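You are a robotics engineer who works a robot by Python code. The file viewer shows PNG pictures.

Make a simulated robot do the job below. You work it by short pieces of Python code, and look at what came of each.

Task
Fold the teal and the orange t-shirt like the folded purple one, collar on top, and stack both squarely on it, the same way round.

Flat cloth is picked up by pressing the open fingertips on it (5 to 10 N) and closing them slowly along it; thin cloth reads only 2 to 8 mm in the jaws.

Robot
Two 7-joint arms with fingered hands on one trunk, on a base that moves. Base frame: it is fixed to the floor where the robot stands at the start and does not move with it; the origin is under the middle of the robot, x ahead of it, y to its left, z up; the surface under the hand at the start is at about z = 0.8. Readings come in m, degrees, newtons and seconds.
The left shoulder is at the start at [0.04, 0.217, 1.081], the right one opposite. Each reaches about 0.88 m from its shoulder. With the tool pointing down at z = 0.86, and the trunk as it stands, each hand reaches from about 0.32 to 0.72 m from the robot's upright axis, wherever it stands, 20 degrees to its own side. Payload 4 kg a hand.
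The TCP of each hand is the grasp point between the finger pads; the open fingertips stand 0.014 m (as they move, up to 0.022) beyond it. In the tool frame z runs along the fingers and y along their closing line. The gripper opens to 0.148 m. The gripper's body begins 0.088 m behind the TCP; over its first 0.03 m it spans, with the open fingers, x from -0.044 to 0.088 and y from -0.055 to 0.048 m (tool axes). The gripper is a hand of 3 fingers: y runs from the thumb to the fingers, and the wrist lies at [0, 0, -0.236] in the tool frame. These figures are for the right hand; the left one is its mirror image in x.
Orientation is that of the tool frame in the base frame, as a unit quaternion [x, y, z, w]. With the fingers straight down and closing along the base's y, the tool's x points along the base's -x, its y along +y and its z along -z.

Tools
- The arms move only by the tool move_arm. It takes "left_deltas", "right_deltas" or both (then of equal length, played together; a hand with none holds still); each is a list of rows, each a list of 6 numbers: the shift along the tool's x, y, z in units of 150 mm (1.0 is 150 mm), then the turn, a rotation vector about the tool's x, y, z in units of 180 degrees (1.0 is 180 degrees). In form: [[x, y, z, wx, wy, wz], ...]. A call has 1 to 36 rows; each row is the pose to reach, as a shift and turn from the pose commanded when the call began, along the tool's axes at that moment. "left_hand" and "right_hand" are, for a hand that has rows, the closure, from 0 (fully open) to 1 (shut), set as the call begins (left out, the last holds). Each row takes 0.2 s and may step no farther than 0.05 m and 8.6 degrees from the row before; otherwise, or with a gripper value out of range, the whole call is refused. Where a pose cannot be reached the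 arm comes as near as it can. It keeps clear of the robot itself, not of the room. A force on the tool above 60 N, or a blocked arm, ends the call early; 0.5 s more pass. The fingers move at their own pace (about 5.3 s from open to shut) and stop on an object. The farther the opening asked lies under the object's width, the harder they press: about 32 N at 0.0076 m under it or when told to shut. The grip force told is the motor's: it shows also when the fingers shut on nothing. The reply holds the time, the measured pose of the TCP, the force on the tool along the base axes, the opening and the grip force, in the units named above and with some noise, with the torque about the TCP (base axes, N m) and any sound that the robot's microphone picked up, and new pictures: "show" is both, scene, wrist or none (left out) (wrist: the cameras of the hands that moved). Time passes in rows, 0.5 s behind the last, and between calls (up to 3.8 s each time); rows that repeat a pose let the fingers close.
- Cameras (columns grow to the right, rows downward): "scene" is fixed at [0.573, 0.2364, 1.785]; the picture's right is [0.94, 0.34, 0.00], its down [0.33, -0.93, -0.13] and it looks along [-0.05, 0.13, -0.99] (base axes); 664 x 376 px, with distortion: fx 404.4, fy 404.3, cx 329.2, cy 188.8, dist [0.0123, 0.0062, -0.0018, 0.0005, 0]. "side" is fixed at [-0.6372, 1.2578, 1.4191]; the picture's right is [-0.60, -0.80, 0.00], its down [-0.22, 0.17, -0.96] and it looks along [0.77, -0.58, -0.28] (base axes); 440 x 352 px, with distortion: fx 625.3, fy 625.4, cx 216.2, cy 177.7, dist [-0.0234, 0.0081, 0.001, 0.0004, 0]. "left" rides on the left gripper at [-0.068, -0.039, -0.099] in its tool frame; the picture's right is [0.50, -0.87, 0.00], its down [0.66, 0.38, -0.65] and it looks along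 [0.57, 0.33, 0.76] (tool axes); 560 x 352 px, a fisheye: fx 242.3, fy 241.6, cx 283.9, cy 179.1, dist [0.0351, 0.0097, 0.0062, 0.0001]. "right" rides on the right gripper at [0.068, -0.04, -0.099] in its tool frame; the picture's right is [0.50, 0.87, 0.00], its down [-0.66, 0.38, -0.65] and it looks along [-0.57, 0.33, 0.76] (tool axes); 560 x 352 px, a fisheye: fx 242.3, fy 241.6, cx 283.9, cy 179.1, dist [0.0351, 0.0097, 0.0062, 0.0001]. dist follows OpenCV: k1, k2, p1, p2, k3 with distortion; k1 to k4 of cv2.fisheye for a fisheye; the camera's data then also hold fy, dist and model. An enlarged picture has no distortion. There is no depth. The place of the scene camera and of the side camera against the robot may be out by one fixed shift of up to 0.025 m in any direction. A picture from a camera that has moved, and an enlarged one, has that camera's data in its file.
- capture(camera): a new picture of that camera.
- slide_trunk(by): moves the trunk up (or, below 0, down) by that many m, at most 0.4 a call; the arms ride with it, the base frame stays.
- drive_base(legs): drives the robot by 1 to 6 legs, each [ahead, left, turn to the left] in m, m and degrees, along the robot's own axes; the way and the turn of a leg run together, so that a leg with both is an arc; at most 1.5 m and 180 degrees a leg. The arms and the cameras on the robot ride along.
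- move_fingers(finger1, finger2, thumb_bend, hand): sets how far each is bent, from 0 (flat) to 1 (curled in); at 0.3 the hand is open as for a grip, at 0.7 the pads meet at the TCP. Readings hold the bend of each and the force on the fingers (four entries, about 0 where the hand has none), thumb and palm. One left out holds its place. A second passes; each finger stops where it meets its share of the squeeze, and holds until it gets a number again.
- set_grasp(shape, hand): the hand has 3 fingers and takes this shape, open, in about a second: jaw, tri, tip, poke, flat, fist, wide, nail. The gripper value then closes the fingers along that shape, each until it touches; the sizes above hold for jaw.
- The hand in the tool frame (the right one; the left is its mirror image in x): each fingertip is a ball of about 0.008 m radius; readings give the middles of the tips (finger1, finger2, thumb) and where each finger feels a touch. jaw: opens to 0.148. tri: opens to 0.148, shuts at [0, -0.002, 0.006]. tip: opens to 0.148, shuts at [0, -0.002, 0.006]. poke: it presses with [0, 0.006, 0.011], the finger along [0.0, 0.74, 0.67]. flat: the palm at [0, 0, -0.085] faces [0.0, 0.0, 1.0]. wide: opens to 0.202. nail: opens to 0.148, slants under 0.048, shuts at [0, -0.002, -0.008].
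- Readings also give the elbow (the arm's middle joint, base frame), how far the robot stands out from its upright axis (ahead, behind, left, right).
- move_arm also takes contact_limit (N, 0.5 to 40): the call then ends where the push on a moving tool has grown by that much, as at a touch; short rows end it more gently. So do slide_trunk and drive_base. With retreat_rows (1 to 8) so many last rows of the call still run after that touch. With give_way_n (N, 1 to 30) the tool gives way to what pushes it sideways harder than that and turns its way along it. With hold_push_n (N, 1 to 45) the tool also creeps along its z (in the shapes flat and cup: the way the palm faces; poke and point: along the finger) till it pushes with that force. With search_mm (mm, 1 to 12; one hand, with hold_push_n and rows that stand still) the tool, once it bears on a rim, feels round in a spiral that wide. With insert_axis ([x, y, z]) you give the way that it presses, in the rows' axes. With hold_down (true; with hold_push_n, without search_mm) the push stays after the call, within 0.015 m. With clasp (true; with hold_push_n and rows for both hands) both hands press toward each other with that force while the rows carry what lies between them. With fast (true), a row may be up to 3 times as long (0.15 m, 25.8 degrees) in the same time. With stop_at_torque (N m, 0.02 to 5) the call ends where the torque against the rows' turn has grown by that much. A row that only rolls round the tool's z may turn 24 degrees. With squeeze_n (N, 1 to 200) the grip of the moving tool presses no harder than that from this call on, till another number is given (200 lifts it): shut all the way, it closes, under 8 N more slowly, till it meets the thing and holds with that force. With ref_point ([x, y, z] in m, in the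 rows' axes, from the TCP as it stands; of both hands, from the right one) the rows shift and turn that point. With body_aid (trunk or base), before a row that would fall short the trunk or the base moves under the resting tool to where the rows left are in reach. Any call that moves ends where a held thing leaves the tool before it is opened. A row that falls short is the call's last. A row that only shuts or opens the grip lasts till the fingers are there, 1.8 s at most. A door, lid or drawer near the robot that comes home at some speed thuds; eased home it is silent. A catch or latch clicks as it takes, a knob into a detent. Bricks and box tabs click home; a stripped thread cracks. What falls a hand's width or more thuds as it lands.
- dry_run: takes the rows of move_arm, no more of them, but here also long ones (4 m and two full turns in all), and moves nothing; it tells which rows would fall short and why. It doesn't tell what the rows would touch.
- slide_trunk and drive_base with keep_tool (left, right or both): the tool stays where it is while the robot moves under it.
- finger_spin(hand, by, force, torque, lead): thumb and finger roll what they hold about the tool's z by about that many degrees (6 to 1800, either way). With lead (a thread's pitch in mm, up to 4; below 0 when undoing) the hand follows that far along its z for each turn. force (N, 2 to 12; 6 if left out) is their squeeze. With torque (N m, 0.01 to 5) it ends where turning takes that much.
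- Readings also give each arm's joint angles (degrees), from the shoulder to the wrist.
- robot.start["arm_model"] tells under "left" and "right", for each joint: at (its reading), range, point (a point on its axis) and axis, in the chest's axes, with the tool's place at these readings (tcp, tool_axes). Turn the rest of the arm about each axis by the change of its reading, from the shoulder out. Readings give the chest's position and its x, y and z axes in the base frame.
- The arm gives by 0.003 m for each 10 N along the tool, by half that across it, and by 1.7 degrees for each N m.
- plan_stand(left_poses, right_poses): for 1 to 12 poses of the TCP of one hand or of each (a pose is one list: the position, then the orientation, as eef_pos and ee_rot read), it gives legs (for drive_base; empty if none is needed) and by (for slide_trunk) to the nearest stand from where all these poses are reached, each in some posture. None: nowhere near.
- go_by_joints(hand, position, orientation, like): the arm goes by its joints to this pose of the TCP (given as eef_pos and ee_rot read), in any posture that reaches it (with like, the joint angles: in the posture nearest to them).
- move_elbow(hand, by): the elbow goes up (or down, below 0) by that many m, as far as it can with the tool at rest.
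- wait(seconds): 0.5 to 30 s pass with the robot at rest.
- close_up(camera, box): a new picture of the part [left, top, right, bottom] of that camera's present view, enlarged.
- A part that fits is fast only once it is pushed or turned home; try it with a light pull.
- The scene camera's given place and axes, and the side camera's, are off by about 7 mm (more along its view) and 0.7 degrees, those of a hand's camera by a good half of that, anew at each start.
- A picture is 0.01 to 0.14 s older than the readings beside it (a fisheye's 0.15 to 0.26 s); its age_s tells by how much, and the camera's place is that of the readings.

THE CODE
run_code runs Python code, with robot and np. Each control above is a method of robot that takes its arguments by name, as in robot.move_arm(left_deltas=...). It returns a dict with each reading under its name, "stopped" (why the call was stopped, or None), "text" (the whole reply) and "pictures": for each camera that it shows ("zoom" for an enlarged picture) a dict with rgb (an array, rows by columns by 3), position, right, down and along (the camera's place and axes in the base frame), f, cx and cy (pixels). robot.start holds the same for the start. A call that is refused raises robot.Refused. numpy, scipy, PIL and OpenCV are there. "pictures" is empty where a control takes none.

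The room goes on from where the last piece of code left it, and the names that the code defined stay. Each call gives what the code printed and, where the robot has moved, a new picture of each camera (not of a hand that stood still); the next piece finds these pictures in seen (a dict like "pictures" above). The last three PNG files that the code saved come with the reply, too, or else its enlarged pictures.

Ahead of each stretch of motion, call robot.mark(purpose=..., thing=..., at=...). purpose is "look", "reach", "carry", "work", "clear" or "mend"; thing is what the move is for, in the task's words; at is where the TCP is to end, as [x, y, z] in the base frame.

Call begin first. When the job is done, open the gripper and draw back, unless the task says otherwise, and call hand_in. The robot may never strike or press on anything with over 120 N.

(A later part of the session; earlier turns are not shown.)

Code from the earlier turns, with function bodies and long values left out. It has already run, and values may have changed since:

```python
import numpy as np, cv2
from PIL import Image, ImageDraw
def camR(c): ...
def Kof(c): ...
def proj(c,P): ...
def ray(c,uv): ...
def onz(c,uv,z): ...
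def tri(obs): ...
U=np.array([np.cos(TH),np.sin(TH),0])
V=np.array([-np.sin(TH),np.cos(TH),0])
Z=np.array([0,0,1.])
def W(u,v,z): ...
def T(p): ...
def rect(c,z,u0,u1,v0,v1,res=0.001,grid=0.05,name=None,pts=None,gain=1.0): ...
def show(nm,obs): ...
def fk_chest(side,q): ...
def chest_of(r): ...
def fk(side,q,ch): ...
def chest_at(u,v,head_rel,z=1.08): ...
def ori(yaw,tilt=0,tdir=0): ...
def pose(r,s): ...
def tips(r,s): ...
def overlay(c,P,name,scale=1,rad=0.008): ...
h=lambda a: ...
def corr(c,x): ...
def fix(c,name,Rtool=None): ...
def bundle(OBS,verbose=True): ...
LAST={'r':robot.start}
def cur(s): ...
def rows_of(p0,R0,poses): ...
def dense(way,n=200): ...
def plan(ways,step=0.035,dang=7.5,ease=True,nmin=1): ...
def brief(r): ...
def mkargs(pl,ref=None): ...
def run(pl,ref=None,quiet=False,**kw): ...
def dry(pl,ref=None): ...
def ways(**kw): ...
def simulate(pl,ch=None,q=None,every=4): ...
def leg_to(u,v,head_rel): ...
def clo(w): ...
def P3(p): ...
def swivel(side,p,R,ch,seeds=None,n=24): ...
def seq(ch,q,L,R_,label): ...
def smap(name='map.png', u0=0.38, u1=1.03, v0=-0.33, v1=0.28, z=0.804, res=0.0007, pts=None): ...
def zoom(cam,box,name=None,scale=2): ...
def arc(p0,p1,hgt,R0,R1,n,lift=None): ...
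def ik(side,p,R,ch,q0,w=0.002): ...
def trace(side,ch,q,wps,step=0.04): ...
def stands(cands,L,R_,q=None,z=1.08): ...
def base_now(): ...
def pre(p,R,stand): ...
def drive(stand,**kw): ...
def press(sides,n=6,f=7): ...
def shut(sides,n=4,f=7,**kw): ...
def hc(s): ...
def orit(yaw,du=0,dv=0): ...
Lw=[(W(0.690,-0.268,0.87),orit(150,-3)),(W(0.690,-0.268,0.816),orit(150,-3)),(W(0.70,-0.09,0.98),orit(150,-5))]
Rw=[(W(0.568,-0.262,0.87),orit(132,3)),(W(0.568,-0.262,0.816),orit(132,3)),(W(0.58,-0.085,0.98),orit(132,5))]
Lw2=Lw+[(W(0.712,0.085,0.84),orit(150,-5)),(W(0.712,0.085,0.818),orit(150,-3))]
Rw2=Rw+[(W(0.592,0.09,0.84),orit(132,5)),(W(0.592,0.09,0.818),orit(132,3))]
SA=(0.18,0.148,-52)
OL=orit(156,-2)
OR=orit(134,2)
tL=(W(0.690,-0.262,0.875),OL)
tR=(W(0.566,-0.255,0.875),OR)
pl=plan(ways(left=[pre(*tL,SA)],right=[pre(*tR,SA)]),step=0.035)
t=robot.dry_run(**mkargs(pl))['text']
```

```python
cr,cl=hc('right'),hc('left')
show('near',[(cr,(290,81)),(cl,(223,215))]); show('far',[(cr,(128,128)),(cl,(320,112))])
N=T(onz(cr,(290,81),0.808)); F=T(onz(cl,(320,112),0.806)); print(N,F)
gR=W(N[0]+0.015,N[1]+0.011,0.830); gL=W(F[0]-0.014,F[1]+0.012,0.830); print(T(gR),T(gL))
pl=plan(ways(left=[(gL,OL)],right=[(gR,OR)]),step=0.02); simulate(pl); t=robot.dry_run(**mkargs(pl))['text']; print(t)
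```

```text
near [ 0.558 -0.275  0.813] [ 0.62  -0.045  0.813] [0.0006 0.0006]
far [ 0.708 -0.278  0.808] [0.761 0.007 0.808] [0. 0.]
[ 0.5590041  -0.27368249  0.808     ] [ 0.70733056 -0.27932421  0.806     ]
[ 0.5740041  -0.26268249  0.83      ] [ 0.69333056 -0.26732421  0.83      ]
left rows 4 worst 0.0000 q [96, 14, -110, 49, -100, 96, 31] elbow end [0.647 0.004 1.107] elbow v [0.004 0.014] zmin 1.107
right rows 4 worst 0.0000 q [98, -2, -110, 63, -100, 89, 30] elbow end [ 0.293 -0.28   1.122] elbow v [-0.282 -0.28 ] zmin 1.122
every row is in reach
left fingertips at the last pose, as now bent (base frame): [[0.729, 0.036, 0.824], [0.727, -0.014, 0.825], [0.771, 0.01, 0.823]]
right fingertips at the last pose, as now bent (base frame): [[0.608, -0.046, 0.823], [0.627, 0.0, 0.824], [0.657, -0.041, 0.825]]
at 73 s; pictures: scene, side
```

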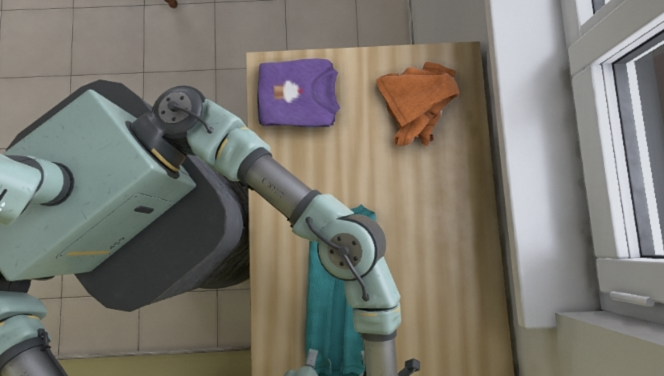

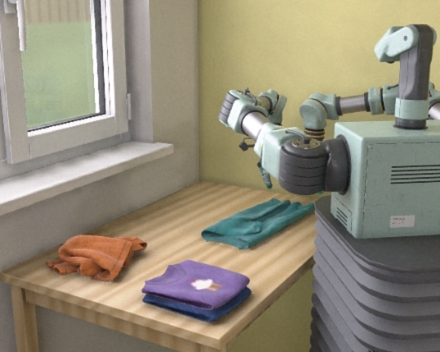

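```python
robot.mark(purpose='reach',thing='teal t-shirt, hem corners',at=P3(gR-0.012*Z))
r=run(pl,quiet=True); r=press(['left','right'],n=7); brief(r)
capL=robot.capture(camera='left')['pictures']['left']; capR=robot.capture(camera='right')['pictures']['right']
Image.fromarray(np.hstack([capR['rgb'],capL['rgb']])).save('c.png')
if min(r['left_contact_force'][2],r['right_contact_force'][2])>4:
    robot.mark(purpose='work',thing='teal t-shirt: pinch the hem corners',at=P3(cur('right')[0]))
    r=shut(['left','right'],n=3)
    zoom('right',[190,50,370,230],'a.png',1); zoom('left',[200,50,380,230],'b.png',1)
```

```text
l uvz [ 0.6913 -0.267   0.817 ] yaw 155.9 z [-0.04  0.   -1.  ] F [0.6 1.  6.3] w 0.0429 g 0.2 elb [0.646 0.006 1.102] q [95, 14, -110, 51, -101, 95, 33]
r uvz [ 0.5745 -0.2626  0.817 ] yaw 133.9 z [ 0.04  0.   -1.  ] F [0.  2.2 5.2] w 0.0426 g 0.0 elb [ 0.29  -0.28   1.117] q [97, -1, -110, 64, -100, 87, 31]
t 76.9 base [0.178 0.148] head -51.3 chest z 1.0799
   left_mean force [-0.03, 0.81, 2.75]
   right_mean force [-0.26, 1.1, 2.62]
   left joints allow a turn about the tool's z of [200.0, -140.0]
   right joints allow a turn about the tool's z of [140.0, -200.0]
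l uvz [ 0.6911 -0.2684  0.8155] yaw 155.9 z [-0.04 -0.   -1.  ] F [-2.9 -0.5  5.9] w 0.0025 g 31.9 elb [0.646 0.006 1.101] q [95, 14, -110, 51, -100, 94, 33]
r uvz [ 0.5748 -0.2635  0.8156] yaw 133.9 z [ 0.04 -0.   -1.  ] F [0.9 0.1 5.4] w 0.003 g 32.0 elb [ 0.29  -0.28   1.116] q [97, -2, -110, 64, -100, 87, 31]
t 79.8 base [0.178 0.148] head -51.3 chest z 1.0799
   left_mean force [-0.83, -0.34, 4.71]
   right_mean force [0.43, 0.21, 4.8]
   right_touch [[0.0079, 0.0032, 0.0145], None, None]
   left joints allow a turn about the tool's z of [200.0, -140.0]
   right joints allow a turn about the tool's z of [140.0, -200.0]
at 80 s; pictures: scene, right, left, side, c.png, a.png, b.png
```

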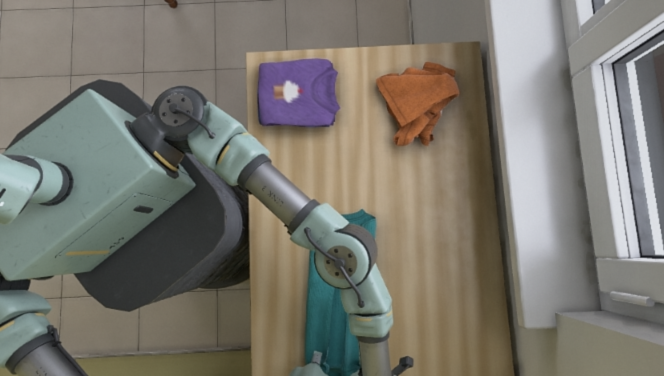

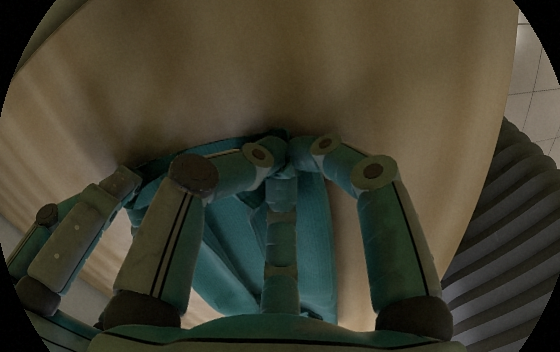

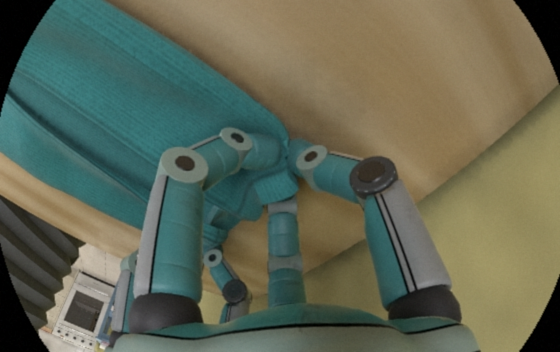

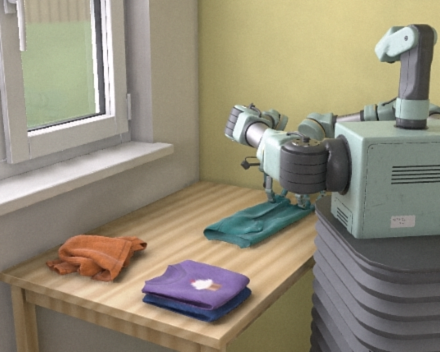

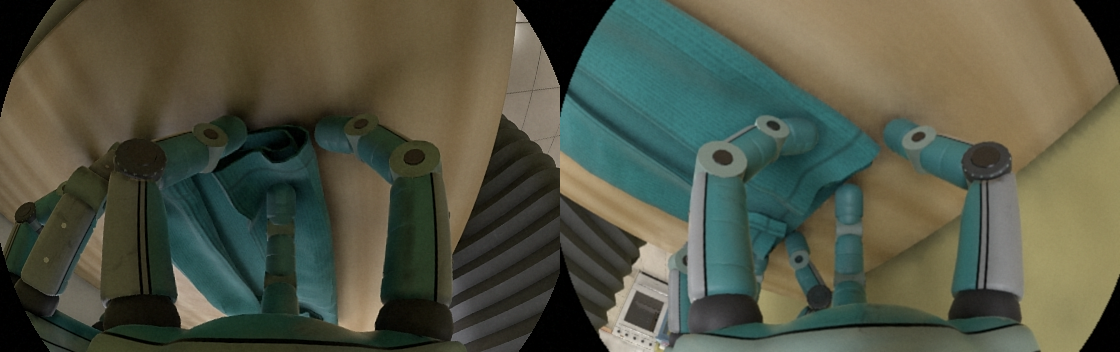

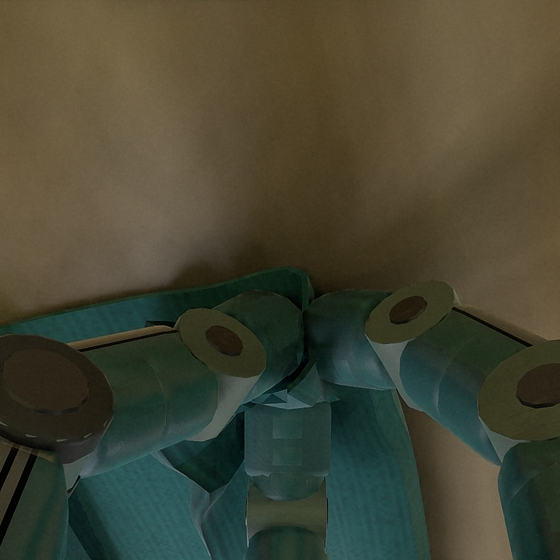

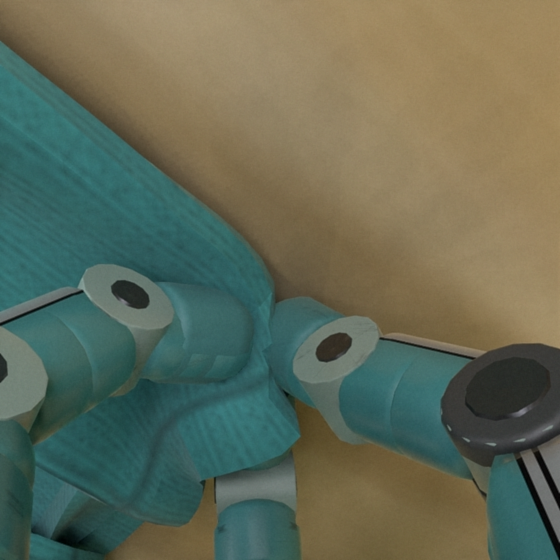

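```python
pL,RL=cur('left'); pR,RR=cur('right'); a=T(pL); b=T(pR)
ax=np.array([np.cos(np.radians(86.5)),np.sin(np.radians(86.5)),0])
def along(t,d,z): return W(t[0]+ax[0]*d,t[1]+ax[1]*d,z)
pl=plan(ways(left=[(along(a,0.008,0.832),RL),(along(a,0.165,0.972)+0.002*U,orit(156,-3,-8))],
             right=[(along(b,0.008,0.832),RR),(along(b,0.165,0.972)-0.002*U,orit(134,3,-8))]),step=0.02,dang=4)
simulate(pl); t=robot.dry_run(**mkargs(pl))['text']; print(t)
if t.startswith('every'):
    robot.mark(purpose='work',thing='teal t-shirt: fold the hem up to the collar',at=P3(along(b,0.305,0.85)))
    r=run(pl); smap(); zoom('side',[180,140,330,270],'b.png');
```

```text
left rows 13 worst 0.0000 q [116, 47, -107, 95, -101, 100, 42] elbow end [0.721 0.208 1.191] elbow v [0.007 0.208] zmin 1.104
right rows 13 worst 0.0000 q [117, -14, -102, 74, -98, 99, 48] elbow end [ 0.322 -0.19   1.234] elbow v [-0.278 -0.19 ] zmin 1.119
every row is in reach
left fingertips at the last pose, as now bent (base frame): [[0.683, 0.178, 0.965], [0.682, 0.163, 0.964], [0.694, 0.166, 0.963]]
right fingertips at the last pose, as now bent (base frame): [[0.568, 0.123, 0.962], [0.576, 0.139, 0.965], [0.582, 0.124, 0.964]]
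l uvz [ 0.7031 -0.1025  0.9691] yaw 156.3 z [-0.05 -0.14 -0.99] F [-1.1  0.   0.5] w 0.0025 g 31.9 elb [0.721 0.212 1.191] q [116, 47, -106, 96, -102, 99, 44]
r uvz [ 0.5828 -0.0983  0.9693] yaw 134.3 z [ 0.05 -0.13 -0.99] F [ 0.8  0.6 -0.2] w 0.0026 g 31.7 elb [ 0.319 -0.192  1.236] q [118, -14, -102, 76, -98, 99, 49]
t 83.7 base [0.178 0.148] head -51.3 chest z 1.0798
   left joints allow a turn about the tool's z of [210.0, -130.0]
   right joints allow a turn about the tool's z of [120.0, -220.0]
at 84 s; pictures: scene, right, left, side, map.png, b.png
```

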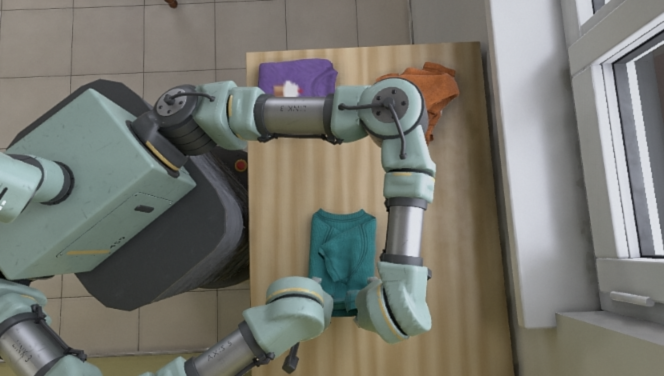

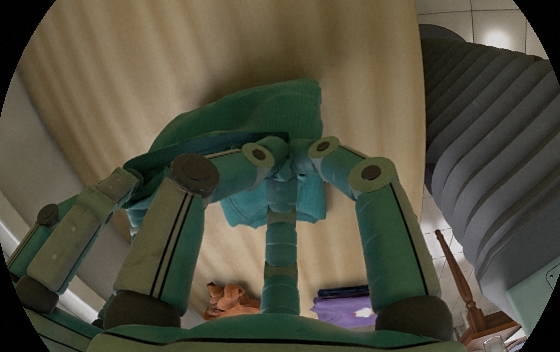

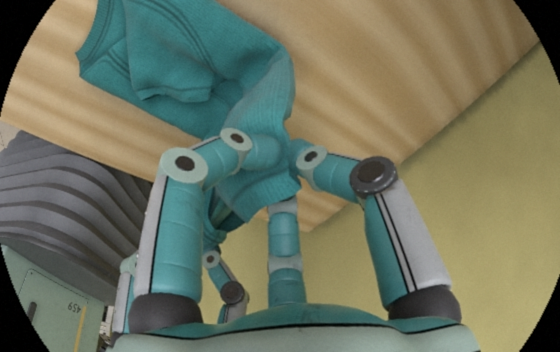

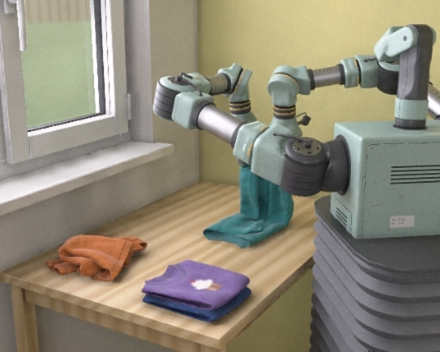

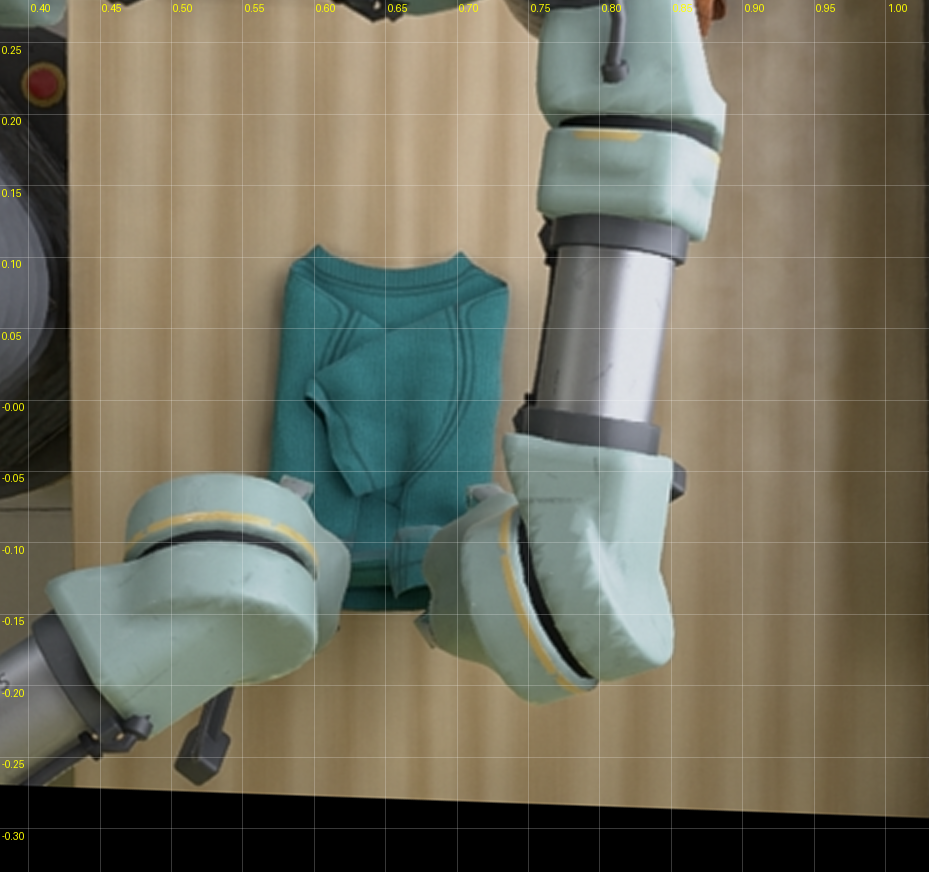

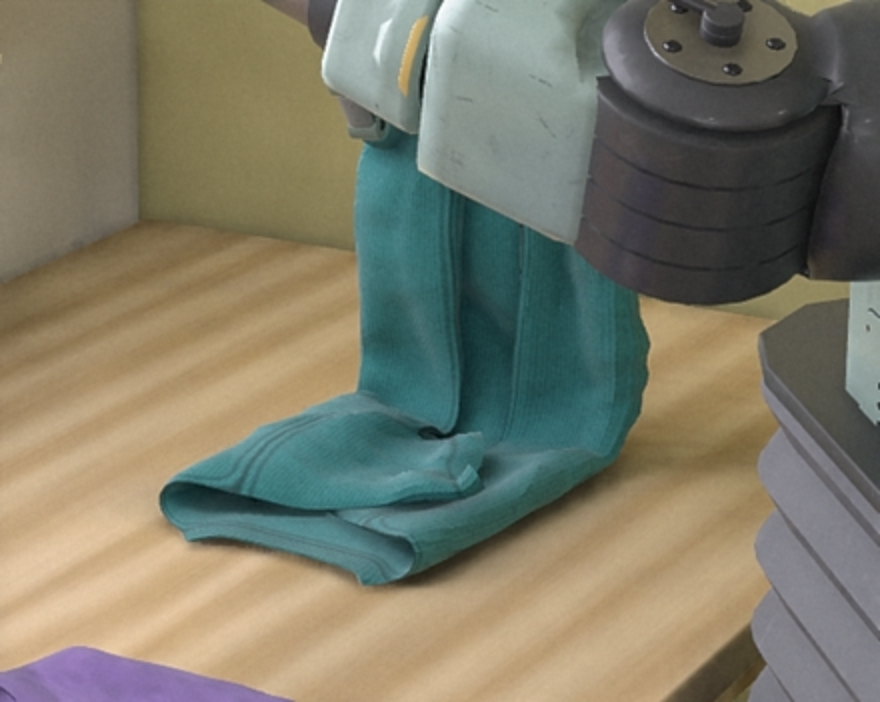

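```python
SB=(0.175,0.15,-27)
fL=(along(a,0.303,0.850),orit(156,-3,-32)); fR=(along(b,0.305,0.850),orit(134,3,-32))
res=stands([SB],[cur('left'),fL,(along(a,0.36,0.85),orit(156,-3,-10)),(W(0.705,-0.085,0.82),orit(156,-2))],[cur('right'),fR,(along(b,0.36,0.85),orit(134,3,-10)),(W(0.58,-0.08,0.82),orit(134,2))])
ch=chest_at(*SB); print(T(ik('right',*cur('right'),ch,np.array(LAST['r']['right_joint angles']))[3][3]))
r=drive(SB,keep_tool='both')
pl=plan(ways(left=[fL],right=[fR]),step=0.018,dang=4)
simulate(pl); t=robot.dry_run(**mkargs(pl))['text']; print(t)
```

```text
(0.175, 0.15, -27) | l elb v 0.18..0.43 zmin 1.08 q2 8..48 q4 63..103 q6 67..98 q7 26..44 err 0.000 | r elb v -0.28..-0.06 zmin 1.13 q2 -22..15 q4 81..99 q6 87..106 q7 52..87 err 0.000
[ 0.37109492 -0.25629806  1.24518042]
l uvz [ 0.7034 -0.1015  0.9697] yaw 156.5 z [-0.05 -0.14 -0.99] F [-0.5  0.4 -0.2] w 0.0025 g 31.8 elb [0.637 0.204 1.195] q [109, 11, -102, 67, -96, 99, 27]
r uvz [ 0.583  -0.0967  0.9691] yaw 134.6 z [ 0.05 -0.13 -0.99] F [0.7 0.8 0.4] w 0.0029 g 31.6 elb [ 0.373 -0.26   1.249] q [119, 14, -106, 99, -100, 99, 68]
t 88.2 base [0.176 0.153] head -27.1 chest z 1.0798
left rows 12 worst 0.0000 q [88, 49, -93, 106, -102, 64, 39] elbow end [0.66  0.431 1.07 ] elbow v [0.213 0.431] zmin 1.070
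right rows 12 worst 0.0000 q [108, -22, -114, 84, -118, 112, 83] elbow end [ 0.47  -0.061  1.169] elbow v [-0.254 -0.06 ] zmin 1.169
every row is in reach
left fingertips at the last pose, as now bent (base frame): [[0.638, 0.307, 0.841], [0.638, 0.292, 0.845], [0.65, 0.295, 0.845]]
right fingertips at the last pose, as now bent (base frame): [[0.529, 0.257, 0.844], [0.535, 0.271, 0.842], [0.54, 0.257, 0.846]]
at 89 s; pictures: scene, side
```

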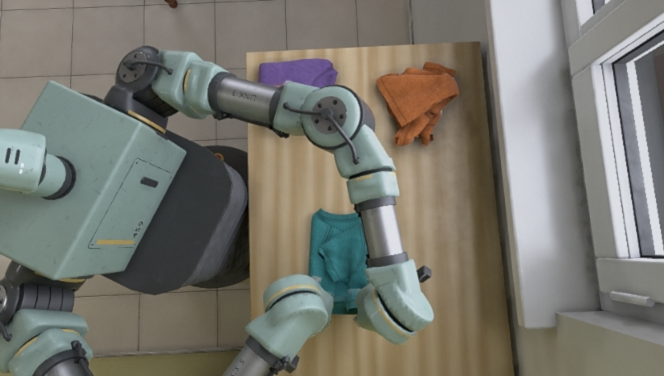

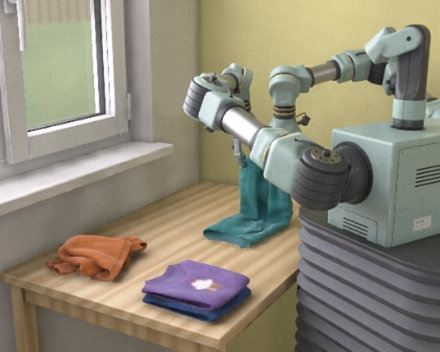

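```python
r=run(pl); smap(); zoom('side',[180,160,330,280],'b.png');
```

```text
l uvz [0.7095 0.0346 0.8498] yaw 158.7 z [-0.05 -0.53 -0.85] F [-0.7 -0.3  0.8] w 0.0023 g 32.6 elb [0.66  0.431 1.071] q [88, 49, -93, 106, -103, 65, 40]
r uvz [0.5936 0.041  0.8499] yaw 138.9 z [ 0.05 -0.53 -0.85] F [ 0.3 -0.6 -0.2] w 0.0027 g 31.7 elb [ 0.464 -0.052  1.186] q [111, -23, -117, 85, -111, 106, 86]
t 96.5 base [0.176 0.153] head -27.1 chest z 1.0799
   left joints allow a turn about the tool's z of [210.0, -170.0]
   right joints allow a turn about the tool's z of [110.0, -250.0]
at 98 s; pictures: scene, right, left, side, map.png, b.png
```

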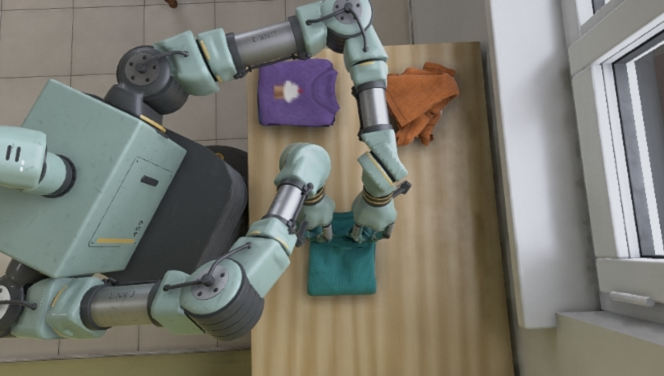

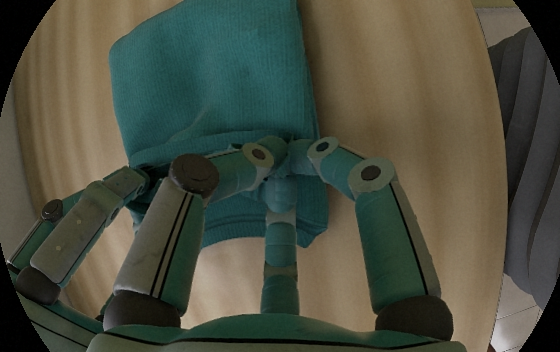

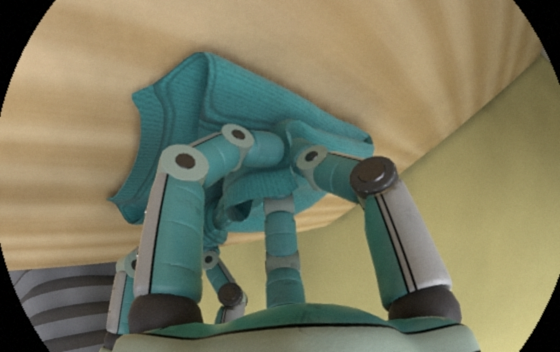

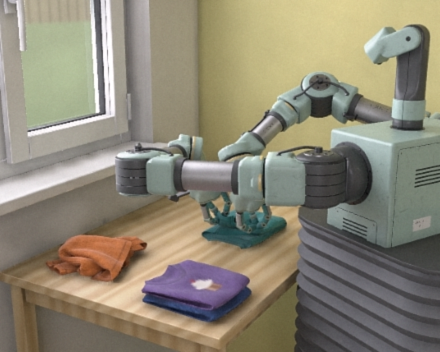

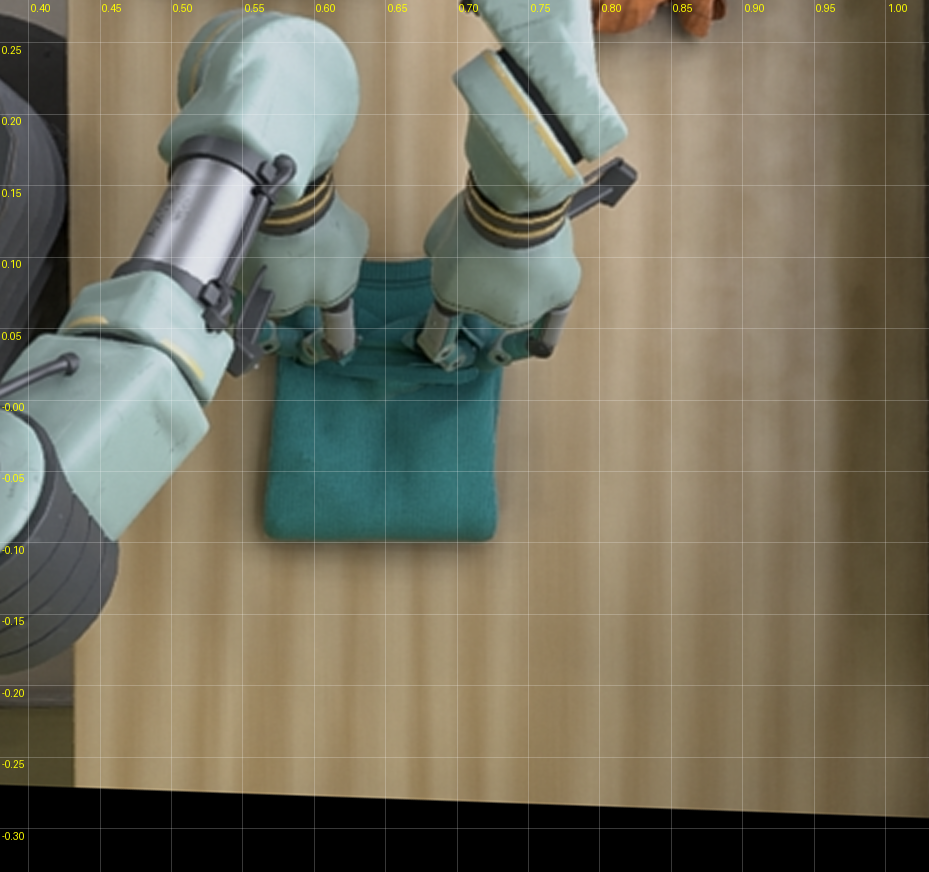

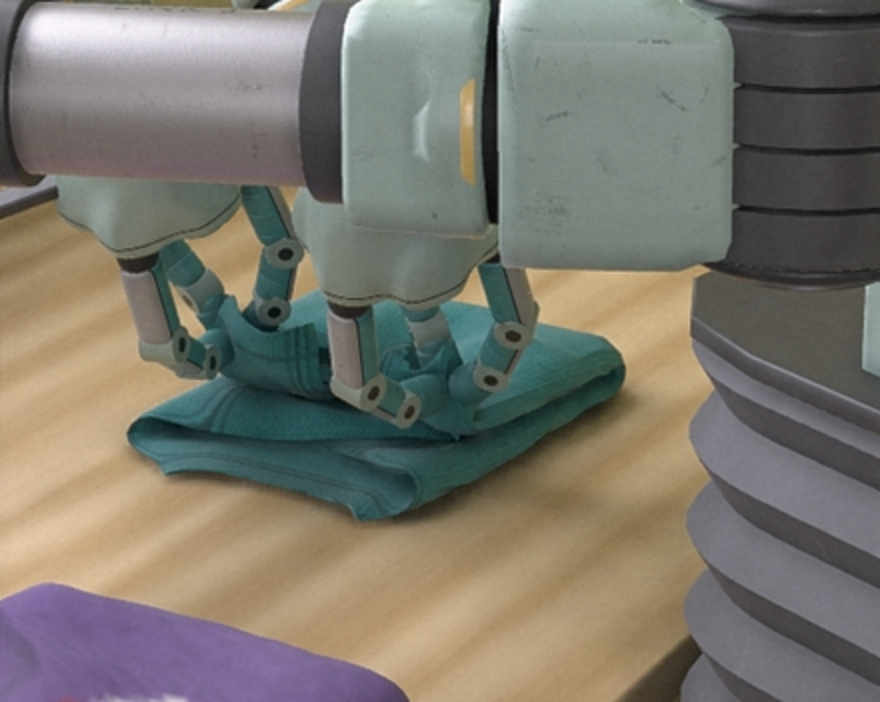

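```python
pL,RL=cur('left'); pR,RR=cur('right'); a=T(pL); b=T(pR)
pl=plan(ways(left=[(along(a,0.022,0.851),orit(156,-3,-25)),(along(a,0.075,0.848),orit(156,-3,-8)),(along(a,0.075,0.895),orit(156,-3,-3))],
             right=[(along(b,0.022,0.851),orit(134,3,-25)),(along(b,0.075,0.848),orit(134,3,-8)),(along(b,0.075,0.895),orit(134,3,-3))]),step=0.014,dang=4.5)
pl={s:[(cur(s)[0]+0.003*V,cur(s)[1])]+pl[s] for s in pl}
simulate(pl); t=robot.dry_run(**mkargs(pl))['text']; print(t)
if t.startswith('every'):
    robot.mark(purpose='clear',thing='teal t-shirt',at=P3(along(b,0.075,0.895)))
    r=run(pl,left_hand=clo(0.046),right_hand=clo(0.046)); smap(); zoom('side',[180,160,330,280],'b.png');
```

```text
left rows 12 worst 0.0000 q [107, 42, -106, 100, -104, 97, 29] elbow end [0.663 0.393 1.157] elbow v [0.393 0.434] zmin 1.069
right rows 12 worst 0.0000 q [103, -12, -95, 87, -113, 103, 85] elbow end [ 0.469 -0.124  1.155] elbow v [-0.124 -0.059] zmin 1.133
every row is in reach
left fingertips at the last pose, as now bent (base frame): [[0.624, 0.384, 0.892], [0.61, 0.375, 0.892], [0.622, 0.369, 0.89]]
right fingertips at the last pose, as now bent (base frame): [[0.503, 0.331, 0.889], [0.51, 0.345, 0.892], [0.516, 0.33, 0.889]]
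l uvz [0.7144 0.1099 0.8951] yaw 156.1 z [-0.05 -0.06 -1.  ] F [-0.2  0.3  0.1] w 0.0458 g 0.0 elb [0.661 0.395 1.157] q [107, 42, -105, 101, -105, 97, 30]
r uvz [0.5986 0.1169 0.8947] yaw 133.9 z [ 0.05 -0.05 -1.  ] F [0.1 0.7 0. ] w 0.0465 g 0.1 elb [ 0.464 -0.12   1.173] q [106, -12, -98, 88, -108, 98, 88]
t 105.0 base [0.176 0.153] head -27.1 chest z 1.0798
   left joints allow a turn about the tool's z of [200.0, -170.0]
   right joints allow a turn about the tool's z of [90.0, -260.0]
at 105 s; pictures: scene, right, left, side, map.png, b.png
```

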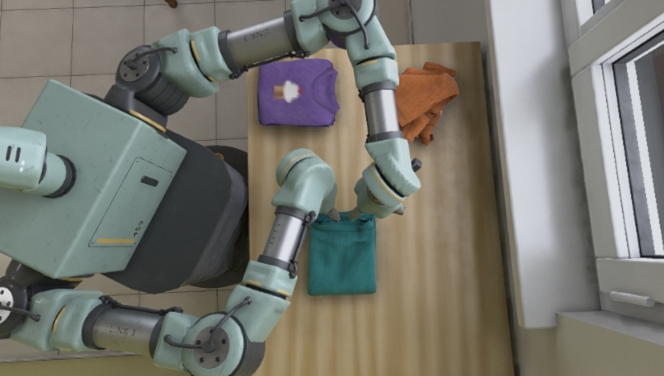

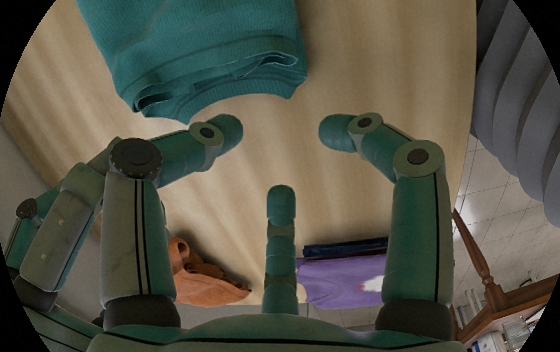

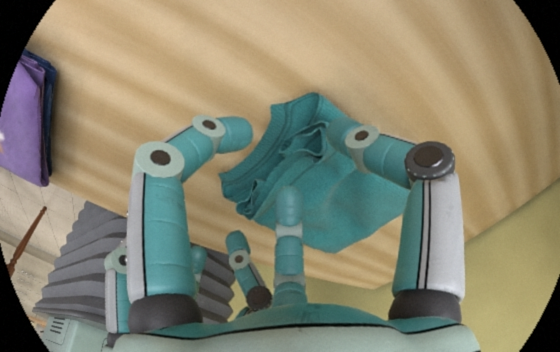

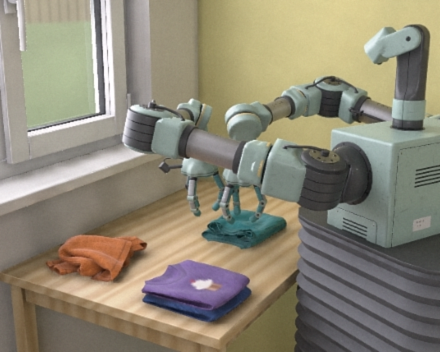

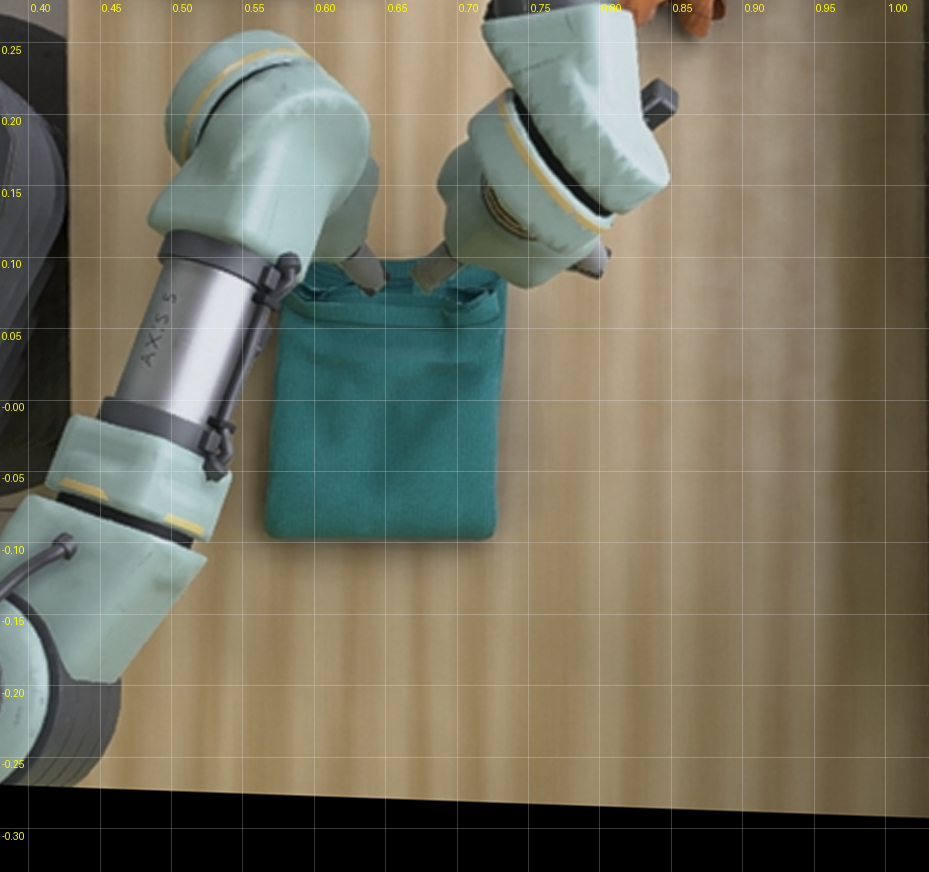

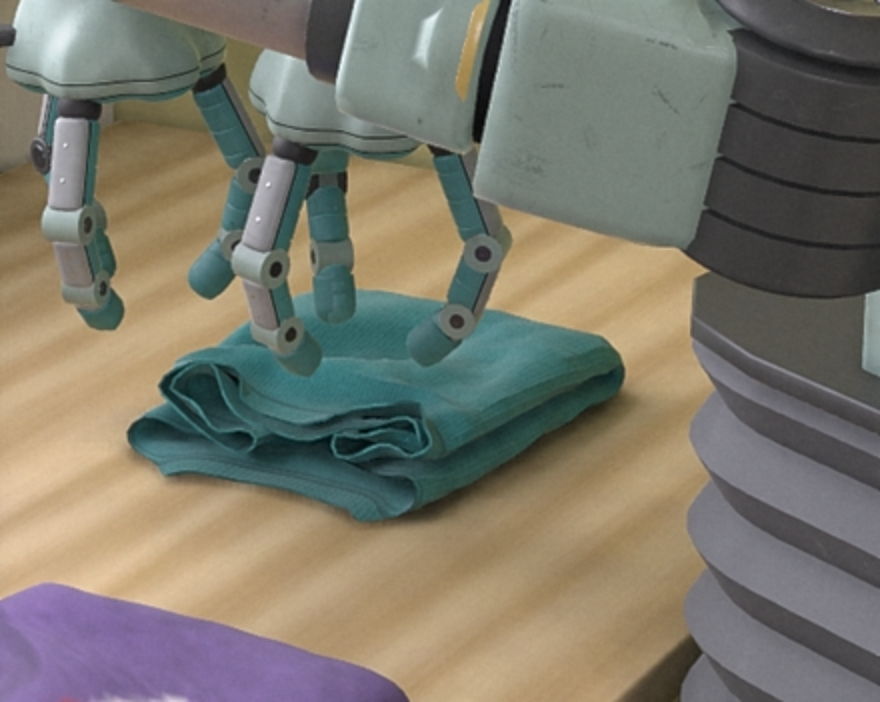

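```python
OL=orit(152,-2); OR=orit(142,2)
gL=W(0.709,-0.091,0.850); gR=W(0.587,-0.090,0.850)
pl=plan(ways(left=[(gL+W(0,0.03,0.035),OL),(gL,OL)],right=[(gR+W(0,0.03,0.035),OR),(gR,OR)]),step=0.03)
simulate(pl); t=robot.dry_run(**mkargs(pl))['text']; print(t)
if t.startswith('every'):
    robot.mark(purpose='reach',thing='folded teal t-shirt, corners of its fold',at=P3(gR-0.03*Z))
    r=run(pl,left_hand=clo(0.052),right_hand=clo(0.052))
    zoom('side',[180,160,330,280],'b.png');
```

```text
left rows 9 worst 0.0000 q [98, 8, -106, 64, -104, 97, 23] elbow end [0.644 0.176 1.123] elbow v [0.176 0.381] zmin 1.123
right rows 9 worst 0.0000 q [101, 17, -105, 100, -110, 91, 65] elbow end [ 0.395 -0.292  1.143] elbow v [-0.292 -0.133] zmin 1.143
every row is in reach
left fingertips at the last pose, as now bent (base frame): [[0.678, 0.209, 0.843], [0.672, 0.156, 0.844], [0.722, 0.178, 0.842]]
right fingertips at the last pose, as now bent (base frame): [[0.557, 0.114, 0.843], [0.571, 0.165, 0.844], [0.608, 0.127, 0.845]]
l uvz [ 0.7086 -0.0912  0.8493] yaw 151.8 z [-0.03  0.   -1.  ] F [ 0.1 -0.4  0.1] w 0.051 g 0.0 elb [0.644 0.18  1.126] q [98, 8, -105, 66, -104, 97, 24]
r uvz [ 0.5872 -0.0904  0.8498] yaw 142.0 z [ 0.03  0.   -1.  ] F [0.  1.2 0.1] w 0.0525 g 0.2 elb [ 0.392 -0.292  1.146] q [102, 17, -104, 101, -110, 91, 66]
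t 108.1 base [0.176 0.153] head -27.1 chest z 1.0798
   left joints allow a turn about the tool's z of [190.0, -150.0]
   right joints allow a turn about the tool's z of [140.0, -240.0]
at 108 s; pictures: scene, right, left, side, b.png
```

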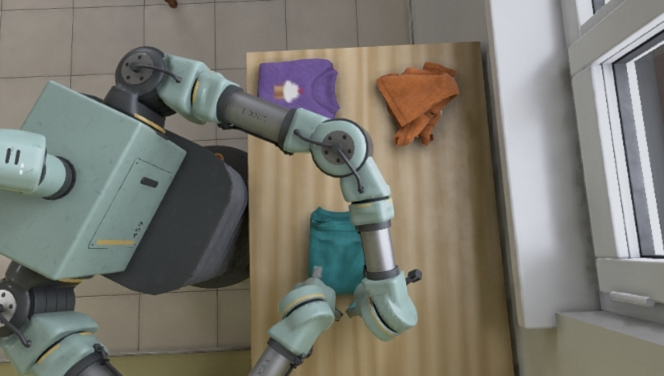

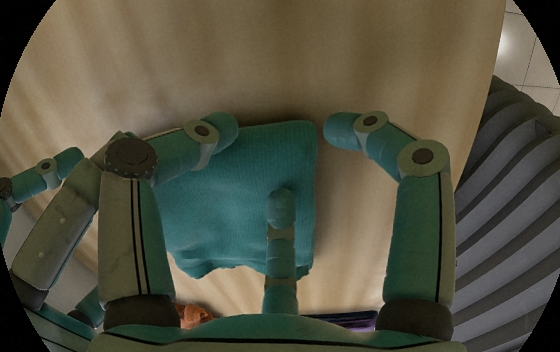

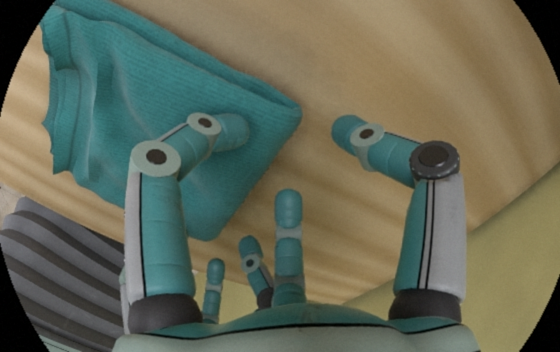

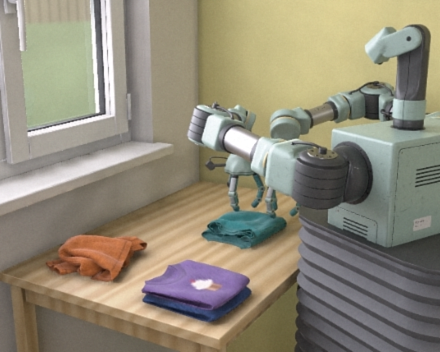

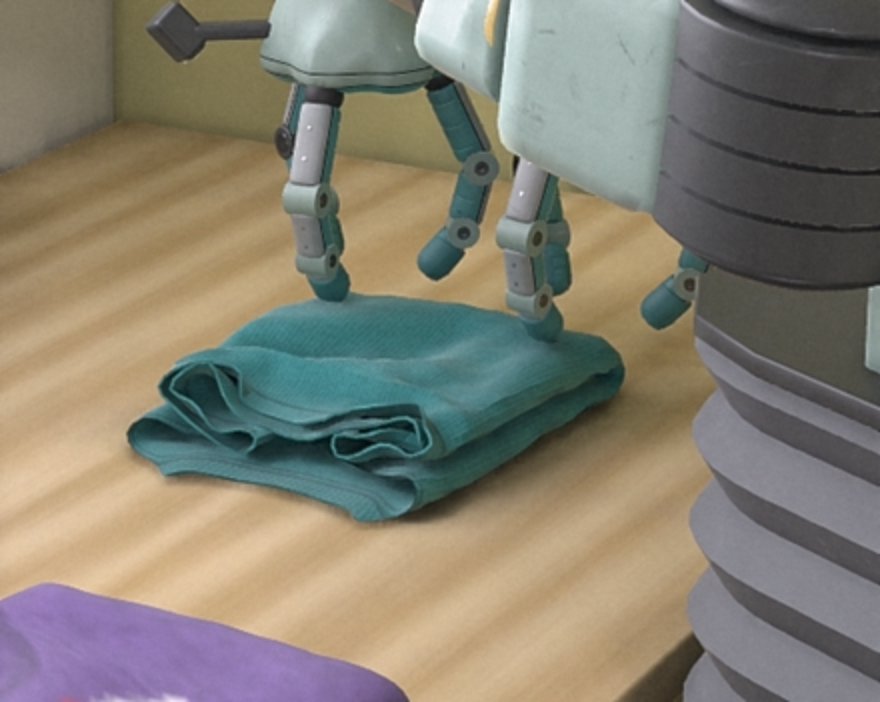

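```python
pl=plan(ways(left=[(W(0.709,-0.0905,0.828),OL)],right=[(W(0.587,-0.0905,0.828),OR)]),step=0.012)
r=run(pl,quiet=True); r=press(['left','right'],n=7,f=8); brief(r)
capL=robot.capture(camera='left')['pictures']['left']; capR=robot.capture(camera='right')['pictures']['right']
Image.fromarray(np.hstack([capR['rgb'],capL['rgb']])).save('c.png')
if min(r['left_contact_force'][2],r['right_contact_force'][2])>4:
    robot.mark(purpose='work',thing='folded teal t-shirt: pinch its fold',at=P3(cur('right')[0]))
    r=shut(['left','right'],n=4,f=8)
    smap(); zoom('side',[180,160,330,280],'b.png');
```

```text
l uvz [ 0.7086 -0.0897  0.8219] yaw 151.8 z [-0.03  0.   -1.  ] F [ 0.3 -0.3  6.6] w 0.0517 g 0.2 elb [0.646 0.178 1.109] q [96, 8, -106, 65, -105, 95, 25]
r uvz [ 0.5872 -0.0898  0.8211] yaw 142.0 z [ 0.04  0.01 -1.  ] F [-1.2  1.1  8. ] w 0.052 g 0.0 elb [ 0.396 -0.293  1.125] q [98, 17, -106, 100, -112, 88, 68]
t 110.8 base [0.176 0.153] head -27.1 chest z 1.0799
   left_mean force [0.0, -0.08, 3.37]
   right_mean force [-1.07, 0.66, 4.18]
   left joints allow a turn about the tool's z of [190.0, -150.0]
   right joints allow a turn about the tool's z of [130.0, -240.0]
l uvz [ 0.7082 -0.0907  0.8199] yaw 152.0 z [-0.04 -0.   -1.  ] F [-0.3 -1.8  7.9] w 0.0014 g 32.6 elb [0.646 0.179 1.107] q [95, 8, -106, 65, -105, 94, 25]
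r uvz [ 0.588  -0.0909  0.817 ] yaw 142.0 z [ 0.04 -0.   -1.  ] F [-0.6 -0.2  7.8] w 0.0012 g 32.4 elb [ 0.397 -0.292  1.123] q [98, 16, -106, 100, -112, 88, 68]
t 115.5 base [0.176 0.153] head -27.1 chest z 1.0798
   left_mean force [0.53, -1.75, 7.92]
   right_mean force [-0.08, -0.77, 7.1]
   left joints allow a turn about the tool's z of [190.0, -150.0]
   right joints allow a turn about the tool's z of [130.0, -240.0]
at 116 s; pictures: scene, right, left, side, c.png, map.png, b.png
```

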